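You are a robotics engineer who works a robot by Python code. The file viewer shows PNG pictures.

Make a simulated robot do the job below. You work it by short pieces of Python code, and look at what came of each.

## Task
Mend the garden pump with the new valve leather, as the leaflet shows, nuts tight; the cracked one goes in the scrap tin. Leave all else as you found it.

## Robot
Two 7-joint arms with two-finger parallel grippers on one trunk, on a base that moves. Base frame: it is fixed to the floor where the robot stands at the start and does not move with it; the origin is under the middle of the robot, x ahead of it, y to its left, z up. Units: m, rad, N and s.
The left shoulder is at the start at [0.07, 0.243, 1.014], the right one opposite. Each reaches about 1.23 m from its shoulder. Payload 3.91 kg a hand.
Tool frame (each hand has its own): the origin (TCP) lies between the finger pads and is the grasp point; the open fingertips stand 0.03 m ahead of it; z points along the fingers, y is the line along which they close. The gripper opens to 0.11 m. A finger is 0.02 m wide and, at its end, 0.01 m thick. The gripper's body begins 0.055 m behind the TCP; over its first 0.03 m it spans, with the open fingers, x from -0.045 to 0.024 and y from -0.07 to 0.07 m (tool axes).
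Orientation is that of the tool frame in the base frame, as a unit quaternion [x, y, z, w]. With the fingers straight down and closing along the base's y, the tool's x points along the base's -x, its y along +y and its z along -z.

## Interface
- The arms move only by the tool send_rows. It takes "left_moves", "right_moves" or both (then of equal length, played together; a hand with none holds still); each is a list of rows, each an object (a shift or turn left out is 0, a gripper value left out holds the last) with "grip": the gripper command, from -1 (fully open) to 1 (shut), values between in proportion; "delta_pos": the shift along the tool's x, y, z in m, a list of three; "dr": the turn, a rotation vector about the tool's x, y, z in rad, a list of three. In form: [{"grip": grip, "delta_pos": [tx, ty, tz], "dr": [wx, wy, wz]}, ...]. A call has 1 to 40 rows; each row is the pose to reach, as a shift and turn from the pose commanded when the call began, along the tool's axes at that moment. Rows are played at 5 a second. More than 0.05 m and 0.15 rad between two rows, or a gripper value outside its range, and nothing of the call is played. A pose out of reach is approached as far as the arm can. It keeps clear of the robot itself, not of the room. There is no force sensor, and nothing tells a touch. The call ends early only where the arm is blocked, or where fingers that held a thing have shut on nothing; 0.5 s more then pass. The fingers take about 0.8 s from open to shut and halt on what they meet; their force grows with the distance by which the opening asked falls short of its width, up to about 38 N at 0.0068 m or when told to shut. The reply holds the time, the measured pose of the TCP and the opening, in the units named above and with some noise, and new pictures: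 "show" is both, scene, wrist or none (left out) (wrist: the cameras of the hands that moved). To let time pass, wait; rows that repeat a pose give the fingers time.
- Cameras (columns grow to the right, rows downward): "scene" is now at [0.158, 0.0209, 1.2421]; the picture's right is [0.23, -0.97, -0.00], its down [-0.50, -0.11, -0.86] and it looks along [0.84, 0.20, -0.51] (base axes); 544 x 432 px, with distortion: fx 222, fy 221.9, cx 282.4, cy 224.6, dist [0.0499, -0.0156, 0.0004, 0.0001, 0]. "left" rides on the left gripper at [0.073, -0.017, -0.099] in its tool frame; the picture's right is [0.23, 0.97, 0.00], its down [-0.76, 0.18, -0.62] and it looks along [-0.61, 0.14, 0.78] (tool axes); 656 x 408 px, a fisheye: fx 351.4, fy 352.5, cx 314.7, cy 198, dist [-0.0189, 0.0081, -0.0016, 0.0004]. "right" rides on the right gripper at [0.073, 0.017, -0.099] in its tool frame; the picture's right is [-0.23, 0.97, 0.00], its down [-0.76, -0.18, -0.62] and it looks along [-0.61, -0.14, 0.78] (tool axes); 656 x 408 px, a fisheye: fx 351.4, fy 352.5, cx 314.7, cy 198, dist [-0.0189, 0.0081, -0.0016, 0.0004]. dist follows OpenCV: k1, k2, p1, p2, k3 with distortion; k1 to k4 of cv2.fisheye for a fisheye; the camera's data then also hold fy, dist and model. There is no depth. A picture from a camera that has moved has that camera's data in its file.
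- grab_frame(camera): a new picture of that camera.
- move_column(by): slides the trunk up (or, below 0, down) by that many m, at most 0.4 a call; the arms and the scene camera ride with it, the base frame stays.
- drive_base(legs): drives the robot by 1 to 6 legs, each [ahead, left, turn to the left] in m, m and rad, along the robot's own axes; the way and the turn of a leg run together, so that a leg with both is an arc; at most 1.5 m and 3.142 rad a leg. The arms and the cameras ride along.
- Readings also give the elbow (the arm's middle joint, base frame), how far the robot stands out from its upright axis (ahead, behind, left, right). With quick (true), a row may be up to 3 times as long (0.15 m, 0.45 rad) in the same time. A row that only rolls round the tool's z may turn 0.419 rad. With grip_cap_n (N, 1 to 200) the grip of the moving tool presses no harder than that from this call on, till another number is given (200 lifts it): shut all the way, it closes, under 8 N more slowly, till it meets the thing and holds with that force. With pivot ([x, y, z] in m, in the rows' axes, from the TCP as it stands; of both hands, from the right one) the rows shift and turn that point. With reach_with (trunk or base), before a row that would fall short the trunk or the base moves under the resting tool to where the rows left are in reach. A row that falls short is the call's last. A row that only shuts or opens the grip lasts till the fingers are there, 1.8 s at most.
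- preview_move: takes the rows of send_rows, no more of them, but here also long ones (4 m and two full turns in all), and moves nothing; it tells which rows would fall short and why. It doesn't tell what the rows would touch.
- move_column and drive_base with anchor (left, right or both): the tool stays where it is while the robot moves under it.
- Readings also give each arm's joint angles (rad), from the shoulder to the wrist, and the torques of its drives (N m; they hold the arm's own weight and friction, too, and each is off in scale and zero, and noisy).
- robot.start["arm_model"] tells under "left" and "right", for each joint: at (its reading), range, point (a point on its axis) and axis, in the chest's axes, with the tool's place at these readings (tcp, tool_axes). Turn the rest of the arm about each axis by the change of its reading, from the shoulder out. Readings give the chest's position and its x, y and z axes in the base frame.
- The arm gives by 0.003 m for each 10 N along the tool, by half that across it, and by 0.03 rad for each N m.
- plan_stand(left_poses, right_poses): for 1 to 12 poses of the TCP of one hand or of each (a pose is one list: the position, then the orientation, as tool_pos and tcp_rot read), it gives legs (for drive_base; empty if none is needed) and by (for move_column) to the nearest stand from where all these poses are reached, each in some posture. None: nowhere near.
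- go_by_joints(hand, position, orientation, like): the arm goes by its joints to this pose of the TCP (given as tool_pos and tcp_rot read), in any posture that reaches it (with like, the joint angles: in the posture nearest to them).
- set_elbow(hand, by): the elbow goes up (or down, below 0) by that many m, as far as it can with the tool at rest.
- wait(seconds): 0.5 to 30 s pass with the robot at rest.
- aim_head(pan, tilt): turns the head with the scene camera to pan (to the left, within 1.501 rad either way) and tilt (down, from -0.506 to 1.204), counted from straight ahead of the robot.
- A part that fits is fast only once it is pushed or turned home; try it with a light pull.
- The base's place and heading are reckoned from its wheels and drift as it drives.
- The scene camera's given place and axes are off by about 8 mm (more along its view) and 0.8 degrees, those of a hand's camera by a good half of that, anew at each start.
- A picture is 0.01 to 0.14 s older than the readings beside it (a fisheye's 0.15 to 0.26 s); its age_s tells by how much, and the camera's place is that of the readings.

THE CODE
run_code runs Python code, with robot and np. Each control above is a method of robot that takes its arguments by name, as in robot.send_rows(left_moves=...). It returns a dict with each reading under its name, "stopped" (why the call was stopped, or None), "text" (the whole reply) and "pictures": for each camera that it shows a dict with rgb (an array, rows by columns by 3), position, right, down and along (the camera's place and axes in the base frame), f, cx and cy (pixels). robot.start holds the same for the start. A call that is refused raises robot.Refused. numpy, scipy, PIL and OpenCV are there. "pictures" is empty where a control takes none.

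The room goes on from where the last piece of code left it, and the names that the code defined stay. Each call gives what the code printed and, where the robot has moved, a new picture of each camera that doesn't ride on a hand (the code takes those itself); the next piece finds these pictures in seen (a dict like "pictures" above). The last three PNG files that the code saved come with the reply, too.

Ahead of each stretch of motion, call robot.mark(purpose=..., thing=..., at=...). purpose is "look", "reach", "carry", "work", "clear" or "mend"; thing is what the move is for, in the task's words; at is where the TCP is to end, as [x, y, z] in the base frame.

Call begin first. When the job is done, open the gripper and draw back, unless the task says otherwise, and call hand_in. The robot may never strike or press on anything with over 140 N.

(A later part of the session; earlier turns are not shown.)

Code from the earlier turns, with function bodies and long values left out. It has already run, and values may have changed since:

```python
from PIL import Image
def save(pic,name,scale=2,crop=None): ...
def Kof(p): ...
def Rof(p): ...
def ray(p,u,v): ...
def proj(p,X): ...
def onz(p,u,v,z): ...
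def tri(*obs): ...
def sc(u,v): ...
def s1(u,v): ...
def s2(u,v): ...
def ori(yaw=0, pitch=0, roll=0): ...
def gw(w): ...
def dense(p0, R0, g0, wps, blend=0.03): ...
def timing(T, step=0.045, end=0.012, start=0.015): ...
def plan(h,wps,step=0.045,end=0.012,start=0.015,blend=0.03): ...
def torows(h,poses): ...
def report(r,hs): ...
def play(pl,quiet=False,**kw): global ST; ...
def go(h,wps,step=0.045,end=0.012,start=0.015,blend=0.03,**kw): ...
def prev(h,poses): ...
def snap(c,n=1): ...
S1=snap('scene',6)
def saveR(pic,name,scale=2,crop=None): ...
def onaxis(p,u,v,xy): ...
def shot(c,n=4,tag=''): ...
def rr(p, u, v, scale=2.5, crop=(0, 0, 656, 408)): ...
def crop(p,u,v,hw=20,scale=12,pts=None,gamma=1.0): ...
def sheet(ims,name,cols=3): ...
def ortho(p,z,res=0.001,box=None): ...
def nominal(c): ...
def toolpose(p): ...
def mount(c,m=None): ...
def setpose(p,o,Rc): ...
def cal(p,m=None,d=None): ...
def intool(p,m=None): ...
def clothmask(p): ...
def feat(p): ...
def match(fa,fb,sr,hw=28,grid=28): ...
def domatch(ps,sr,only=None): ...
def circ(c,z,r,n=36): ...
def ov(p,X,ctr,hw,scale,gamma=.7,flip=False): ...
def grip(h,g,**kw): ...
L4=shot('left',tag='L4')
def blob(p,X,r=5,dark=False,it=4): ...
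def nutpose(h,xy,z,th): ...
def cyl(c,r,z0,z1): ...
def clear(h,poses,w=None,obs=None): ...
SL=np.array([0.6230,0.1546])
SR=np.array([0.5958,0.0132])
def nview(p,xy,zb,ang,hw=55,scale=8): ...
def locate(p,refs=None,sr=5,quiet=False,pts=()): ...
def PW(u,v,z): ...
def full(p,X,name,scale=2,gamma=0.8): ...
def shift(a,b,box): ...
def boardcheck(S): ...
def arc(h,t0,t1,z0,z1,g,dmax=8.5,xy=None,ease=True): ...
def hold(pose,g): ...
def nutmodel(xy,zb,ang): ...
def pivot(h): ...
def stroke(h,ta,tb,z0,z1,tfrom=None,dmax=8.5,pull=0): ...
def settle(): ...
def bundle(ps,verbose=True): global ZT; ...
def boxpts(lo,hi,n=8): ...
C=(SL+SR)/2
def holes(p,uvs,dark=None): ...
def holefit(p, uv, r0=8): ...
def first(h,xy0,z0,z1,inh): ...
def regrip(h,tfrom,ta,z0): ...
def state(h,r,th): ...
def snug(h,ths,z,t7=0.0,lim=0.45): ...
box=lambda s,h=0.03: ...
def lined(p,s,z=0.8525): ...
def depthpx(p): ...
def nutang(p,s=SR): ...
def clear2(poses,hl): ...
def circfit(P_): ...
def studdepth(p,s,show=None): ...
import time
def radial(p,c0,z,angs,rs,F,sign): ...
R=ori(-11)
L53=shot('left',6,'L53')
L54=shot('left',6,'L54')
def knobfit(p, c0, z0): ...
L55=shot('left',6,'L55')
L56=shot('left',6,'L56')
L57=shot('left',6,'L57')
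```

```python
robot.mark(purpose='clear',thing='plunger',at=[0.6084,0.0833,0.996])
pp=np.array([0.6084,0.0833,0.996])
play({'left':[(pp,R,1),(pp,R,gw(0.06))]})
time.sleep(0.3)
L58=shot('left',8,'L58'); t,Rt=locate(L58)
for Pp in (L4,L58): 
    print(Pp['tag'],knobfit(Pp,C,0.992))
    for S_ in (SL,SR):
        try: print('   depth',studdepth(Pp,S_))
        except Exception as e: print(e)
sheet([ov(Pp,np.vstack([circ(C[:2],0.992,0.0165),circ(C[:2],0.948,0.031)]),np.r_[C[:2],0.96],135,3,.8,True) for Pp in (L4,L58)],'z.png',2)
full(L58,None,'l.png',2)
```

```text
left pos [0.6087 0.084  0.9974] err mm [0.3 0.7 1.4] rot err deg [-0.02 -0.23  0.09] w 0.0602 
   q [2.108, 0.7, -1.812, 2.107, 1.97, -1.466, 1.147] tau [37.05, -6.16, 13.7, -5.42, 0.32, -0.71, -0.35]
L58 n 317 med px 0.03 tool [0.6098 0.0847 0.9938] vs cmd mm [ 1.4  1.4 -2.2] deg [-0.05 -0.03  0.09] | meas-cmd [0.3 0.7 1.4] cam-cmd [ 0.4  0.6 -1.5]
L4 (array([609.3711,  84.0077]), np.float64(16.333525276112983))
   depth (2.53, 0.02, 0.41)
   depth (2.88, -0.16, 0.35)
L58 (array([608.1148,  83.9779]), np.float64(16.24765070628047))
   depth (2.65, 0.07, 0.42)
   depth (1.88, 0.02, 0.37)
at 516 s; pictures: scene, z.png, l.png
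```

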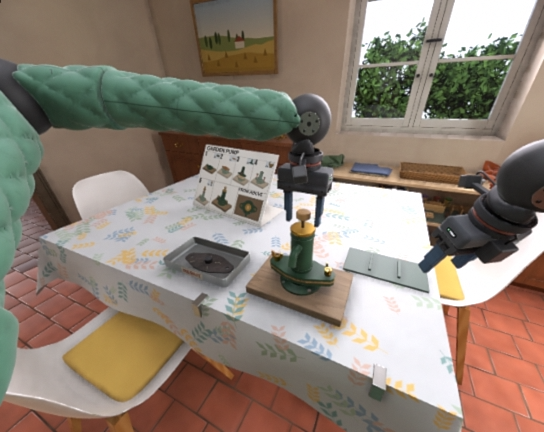

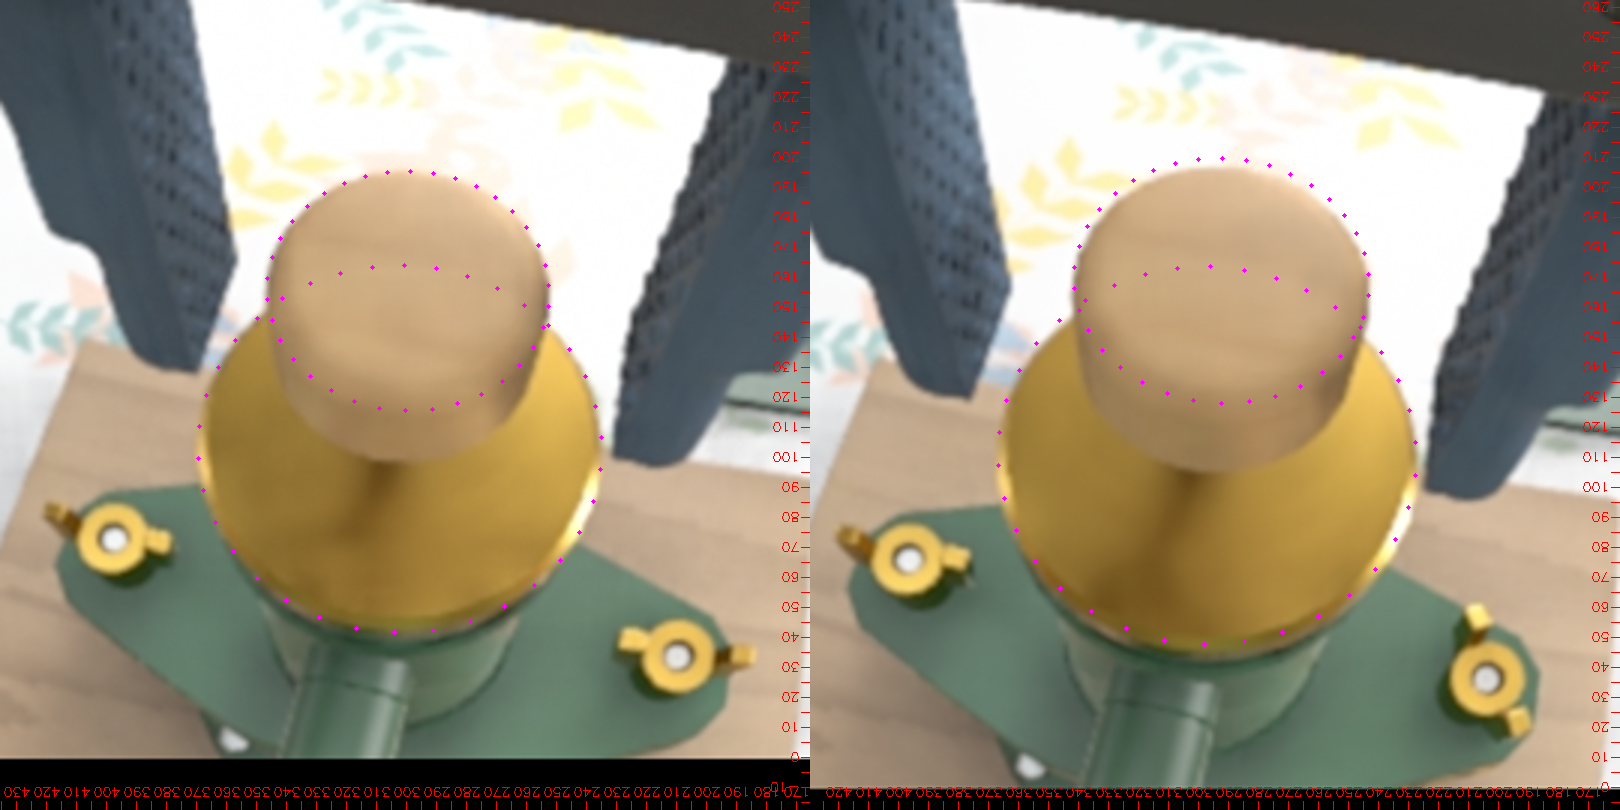

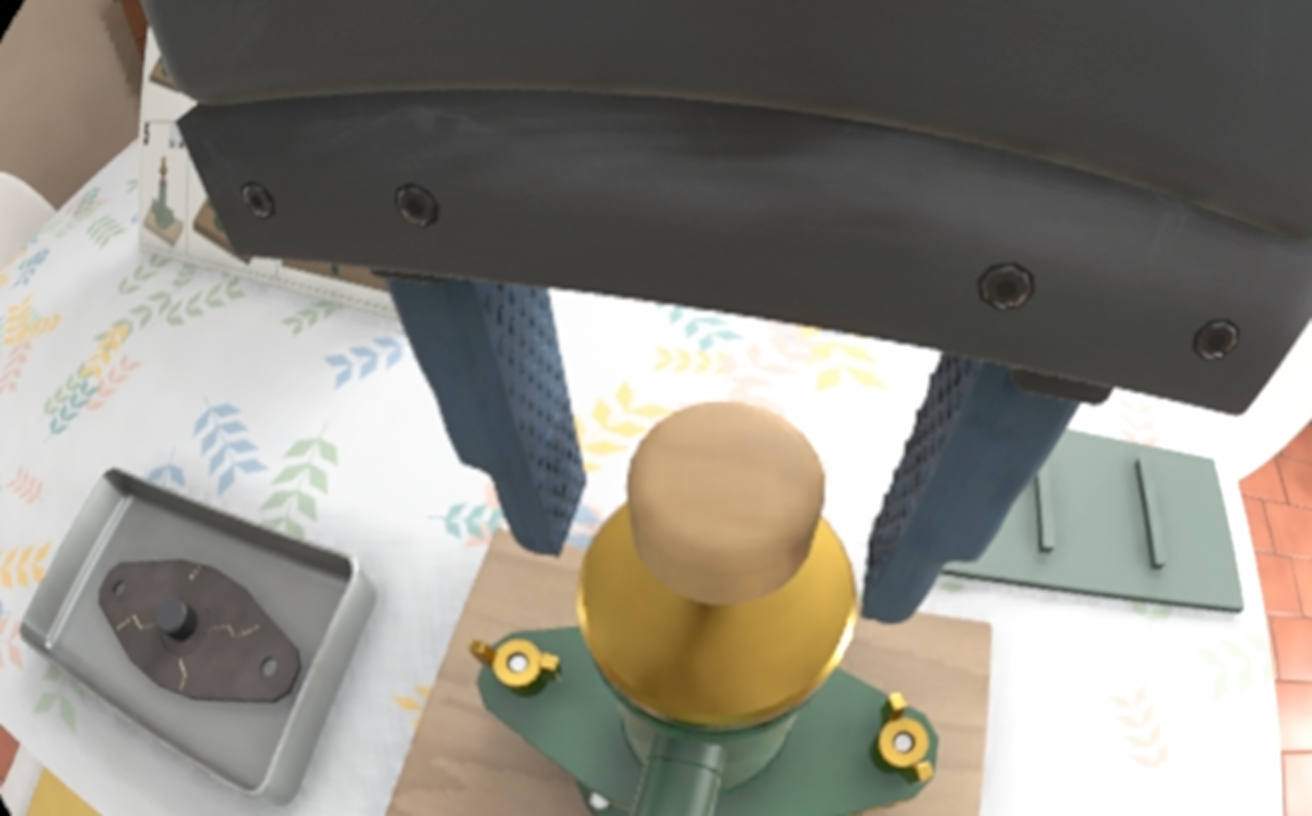

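```python
PE=[0.53,0.26,1.08]
robot.mark(purpose='clear',thing='plunger',at=PE)
P=plan('left',[(pp+[0,0,0.065],None,None),(PE,None,None)],blend=0.025)
for q in P: print(np.round(q[0],4))
play({'left':P})
time.sleep(0.3)
s=shot('scene',8,'S_end'); full(s,None,'s.png',2)
sheet([np.array(Image.fromarray(q['rgb']).crop((150,130,450,340)).resize((1200,840),Image.BICUBIC)) for q in (S1,s)],'zz.png',1)
b=shot('right',8,'R_end'); l=shot('left',8,'L_end'); locate(b); locate(l)
sheet([ov(L58,None,np.r_[SL,0.84],40,7,.7,True),ov(L58,None,np.r_[SR,0.84],40,7,.7,True),ov(b,None,np.r_[SR,0.83],40,7,.7,True),ov(l,None,np.r_[SL,0.83],40,7,.7,True)],'z.png',2)
```

```text
[0.6084 0.0833 1.0091]
[0.6084 0.0833 1.0353]
[0.6024 0.0968 1.0611]
[0.5871 0.1314 1.0662]
[0.5712 0.1671 1.07  ]
[0.5554 0.2028 1.0739]
[0.5427 0.2314 1.0769]
[0.5342 0.2505 1.079 ]
[0.53 0.26 1.08]
left pos [0.5292 0.2607 1.0814] err mm [-0.8  0.7  1.4] rot err deg [-0.13 -0.1   0.09] w 0.0602 
   q [2.265, 1.077, -1.761, 2.239, 2.082, -1.698, 0.976] tau [26.41, -17.16, 12.27, -6.73, 0.31, -0.45, -0.28]
R_end n 21 med px 0.11 tool [ 0.5479 -0.1986  0.9593] vs cmd mm [-2.1  1.4 -0.7] deg [-0.25 -0.07 -0.08] | meas-cmd [-2.1  1.5 -0.7] cam-cmd [-3.1  2.  -1. ]
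L_end n 588 med px 0.04 tool [0.5294 0.2614 1.0807] vs cmd mm [-0.6  1.4  0.7] deg [-0.06 -0.09  0.14] | meas-cmd [-0.8  0.7  1.4] cam-cmd [-1.4  0.6 -0.7]
at 519 s; pictures: scene, s.png, zz.png, z.png
```

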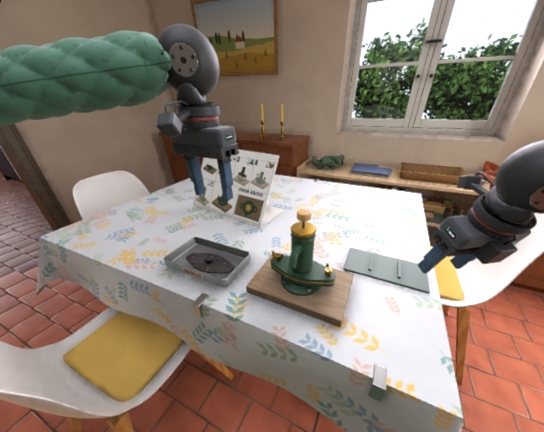

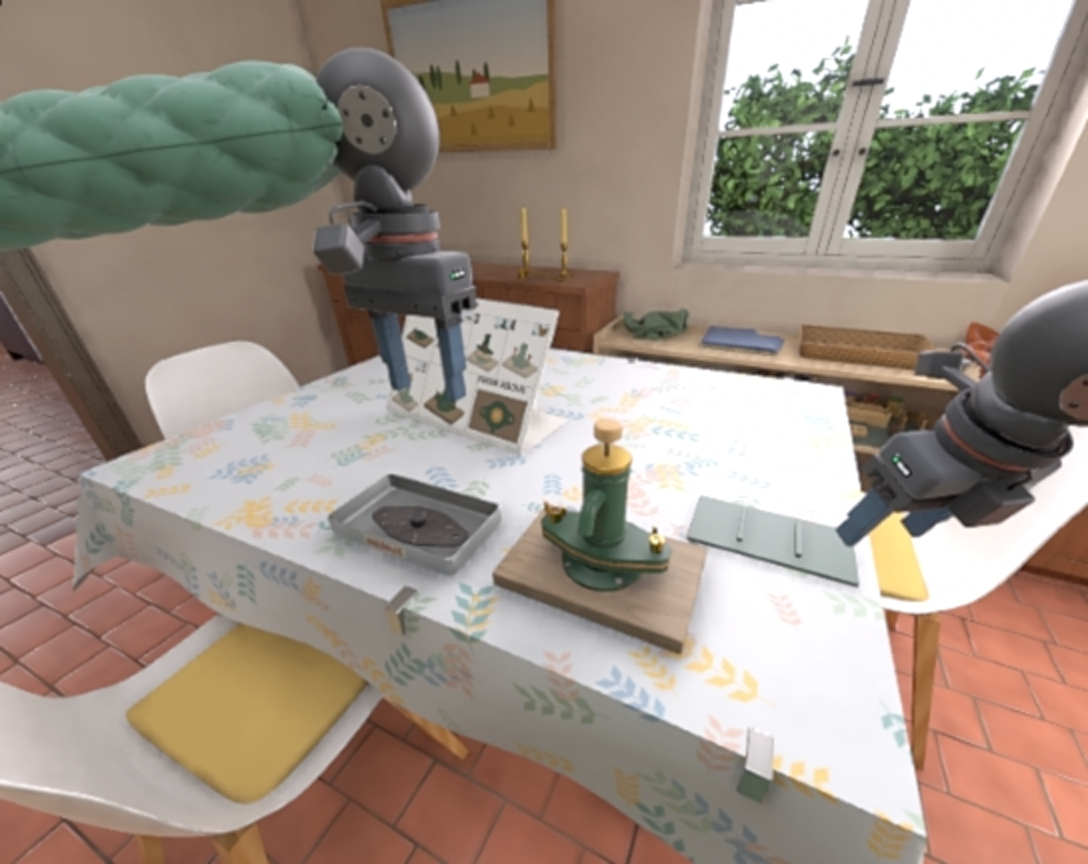

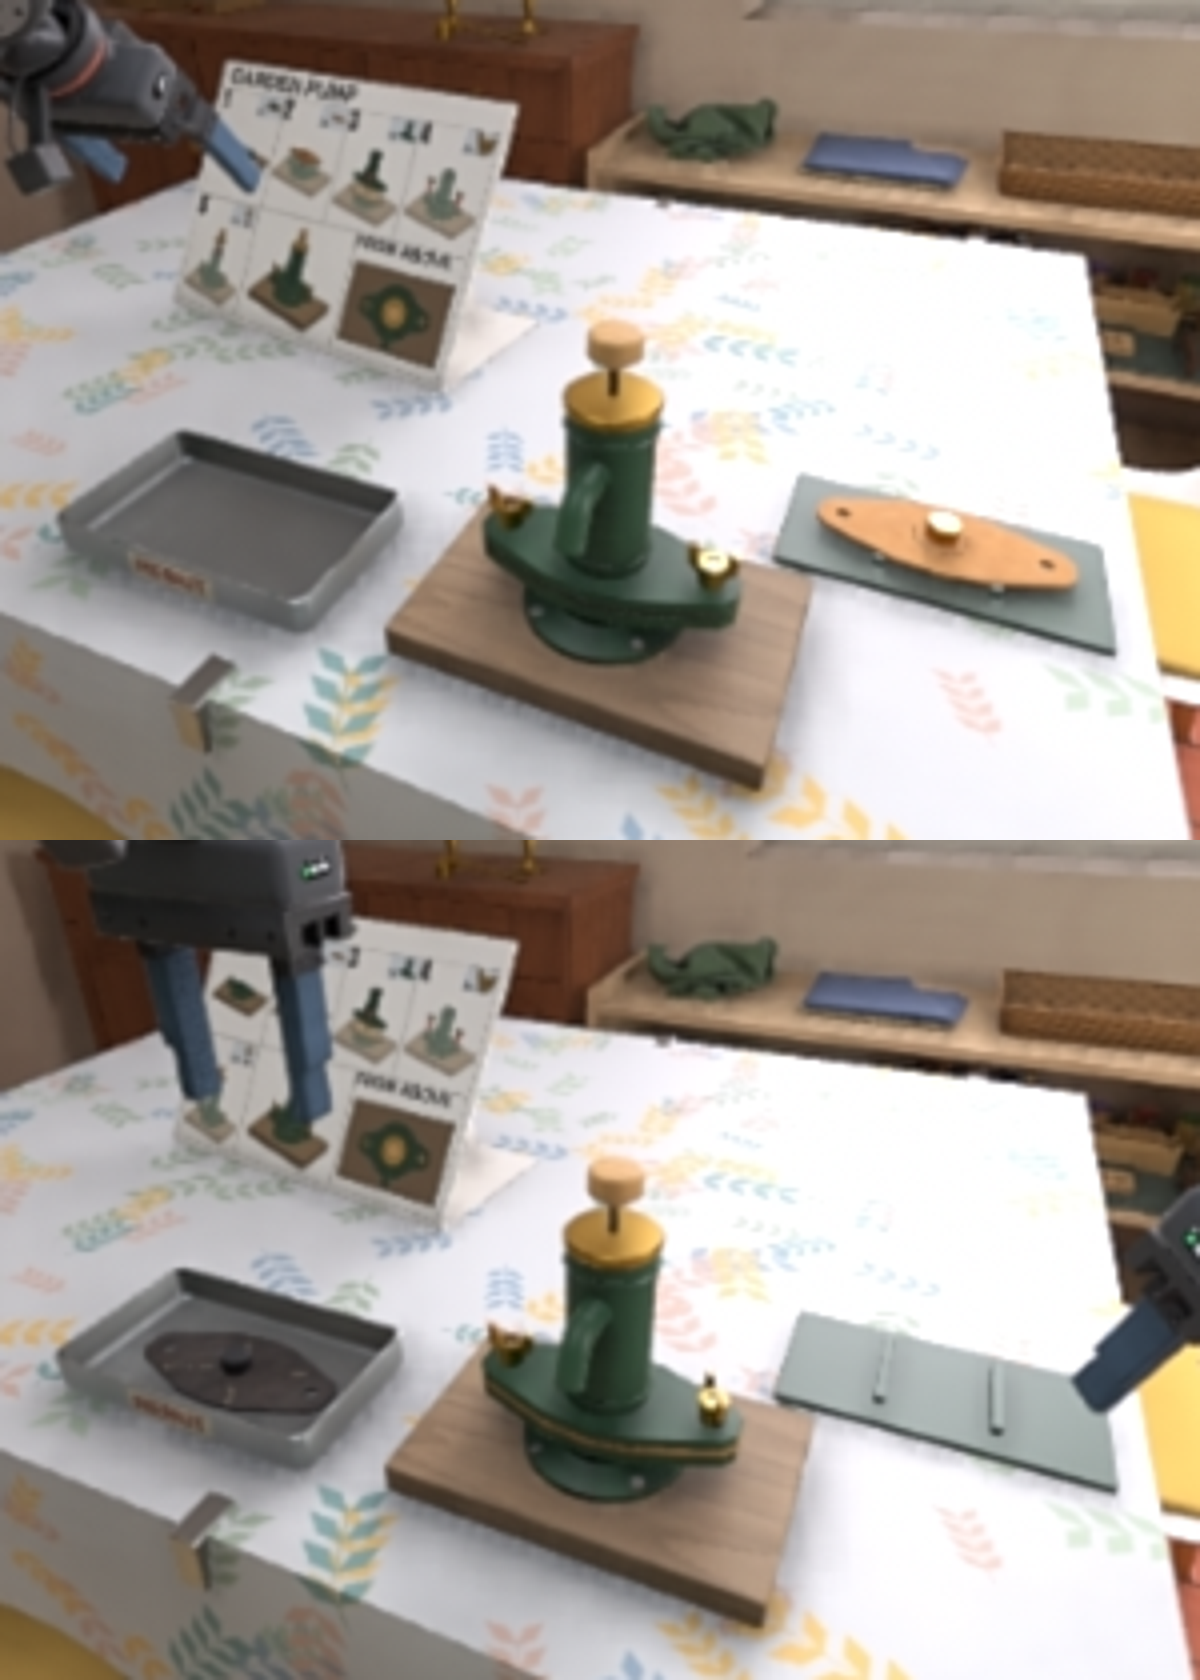

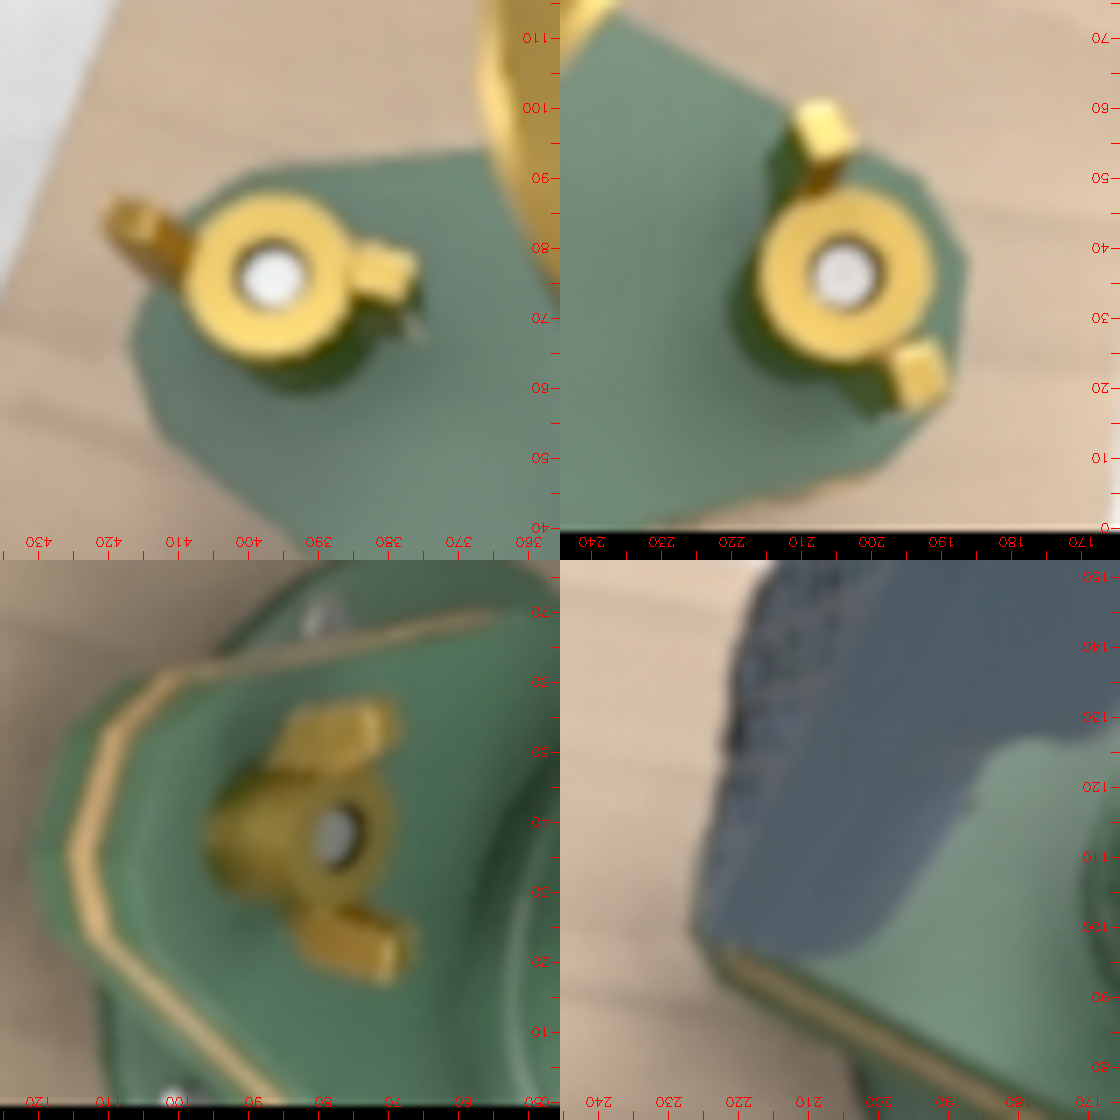

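Request:
hand_in()

```text
Handed in.
```

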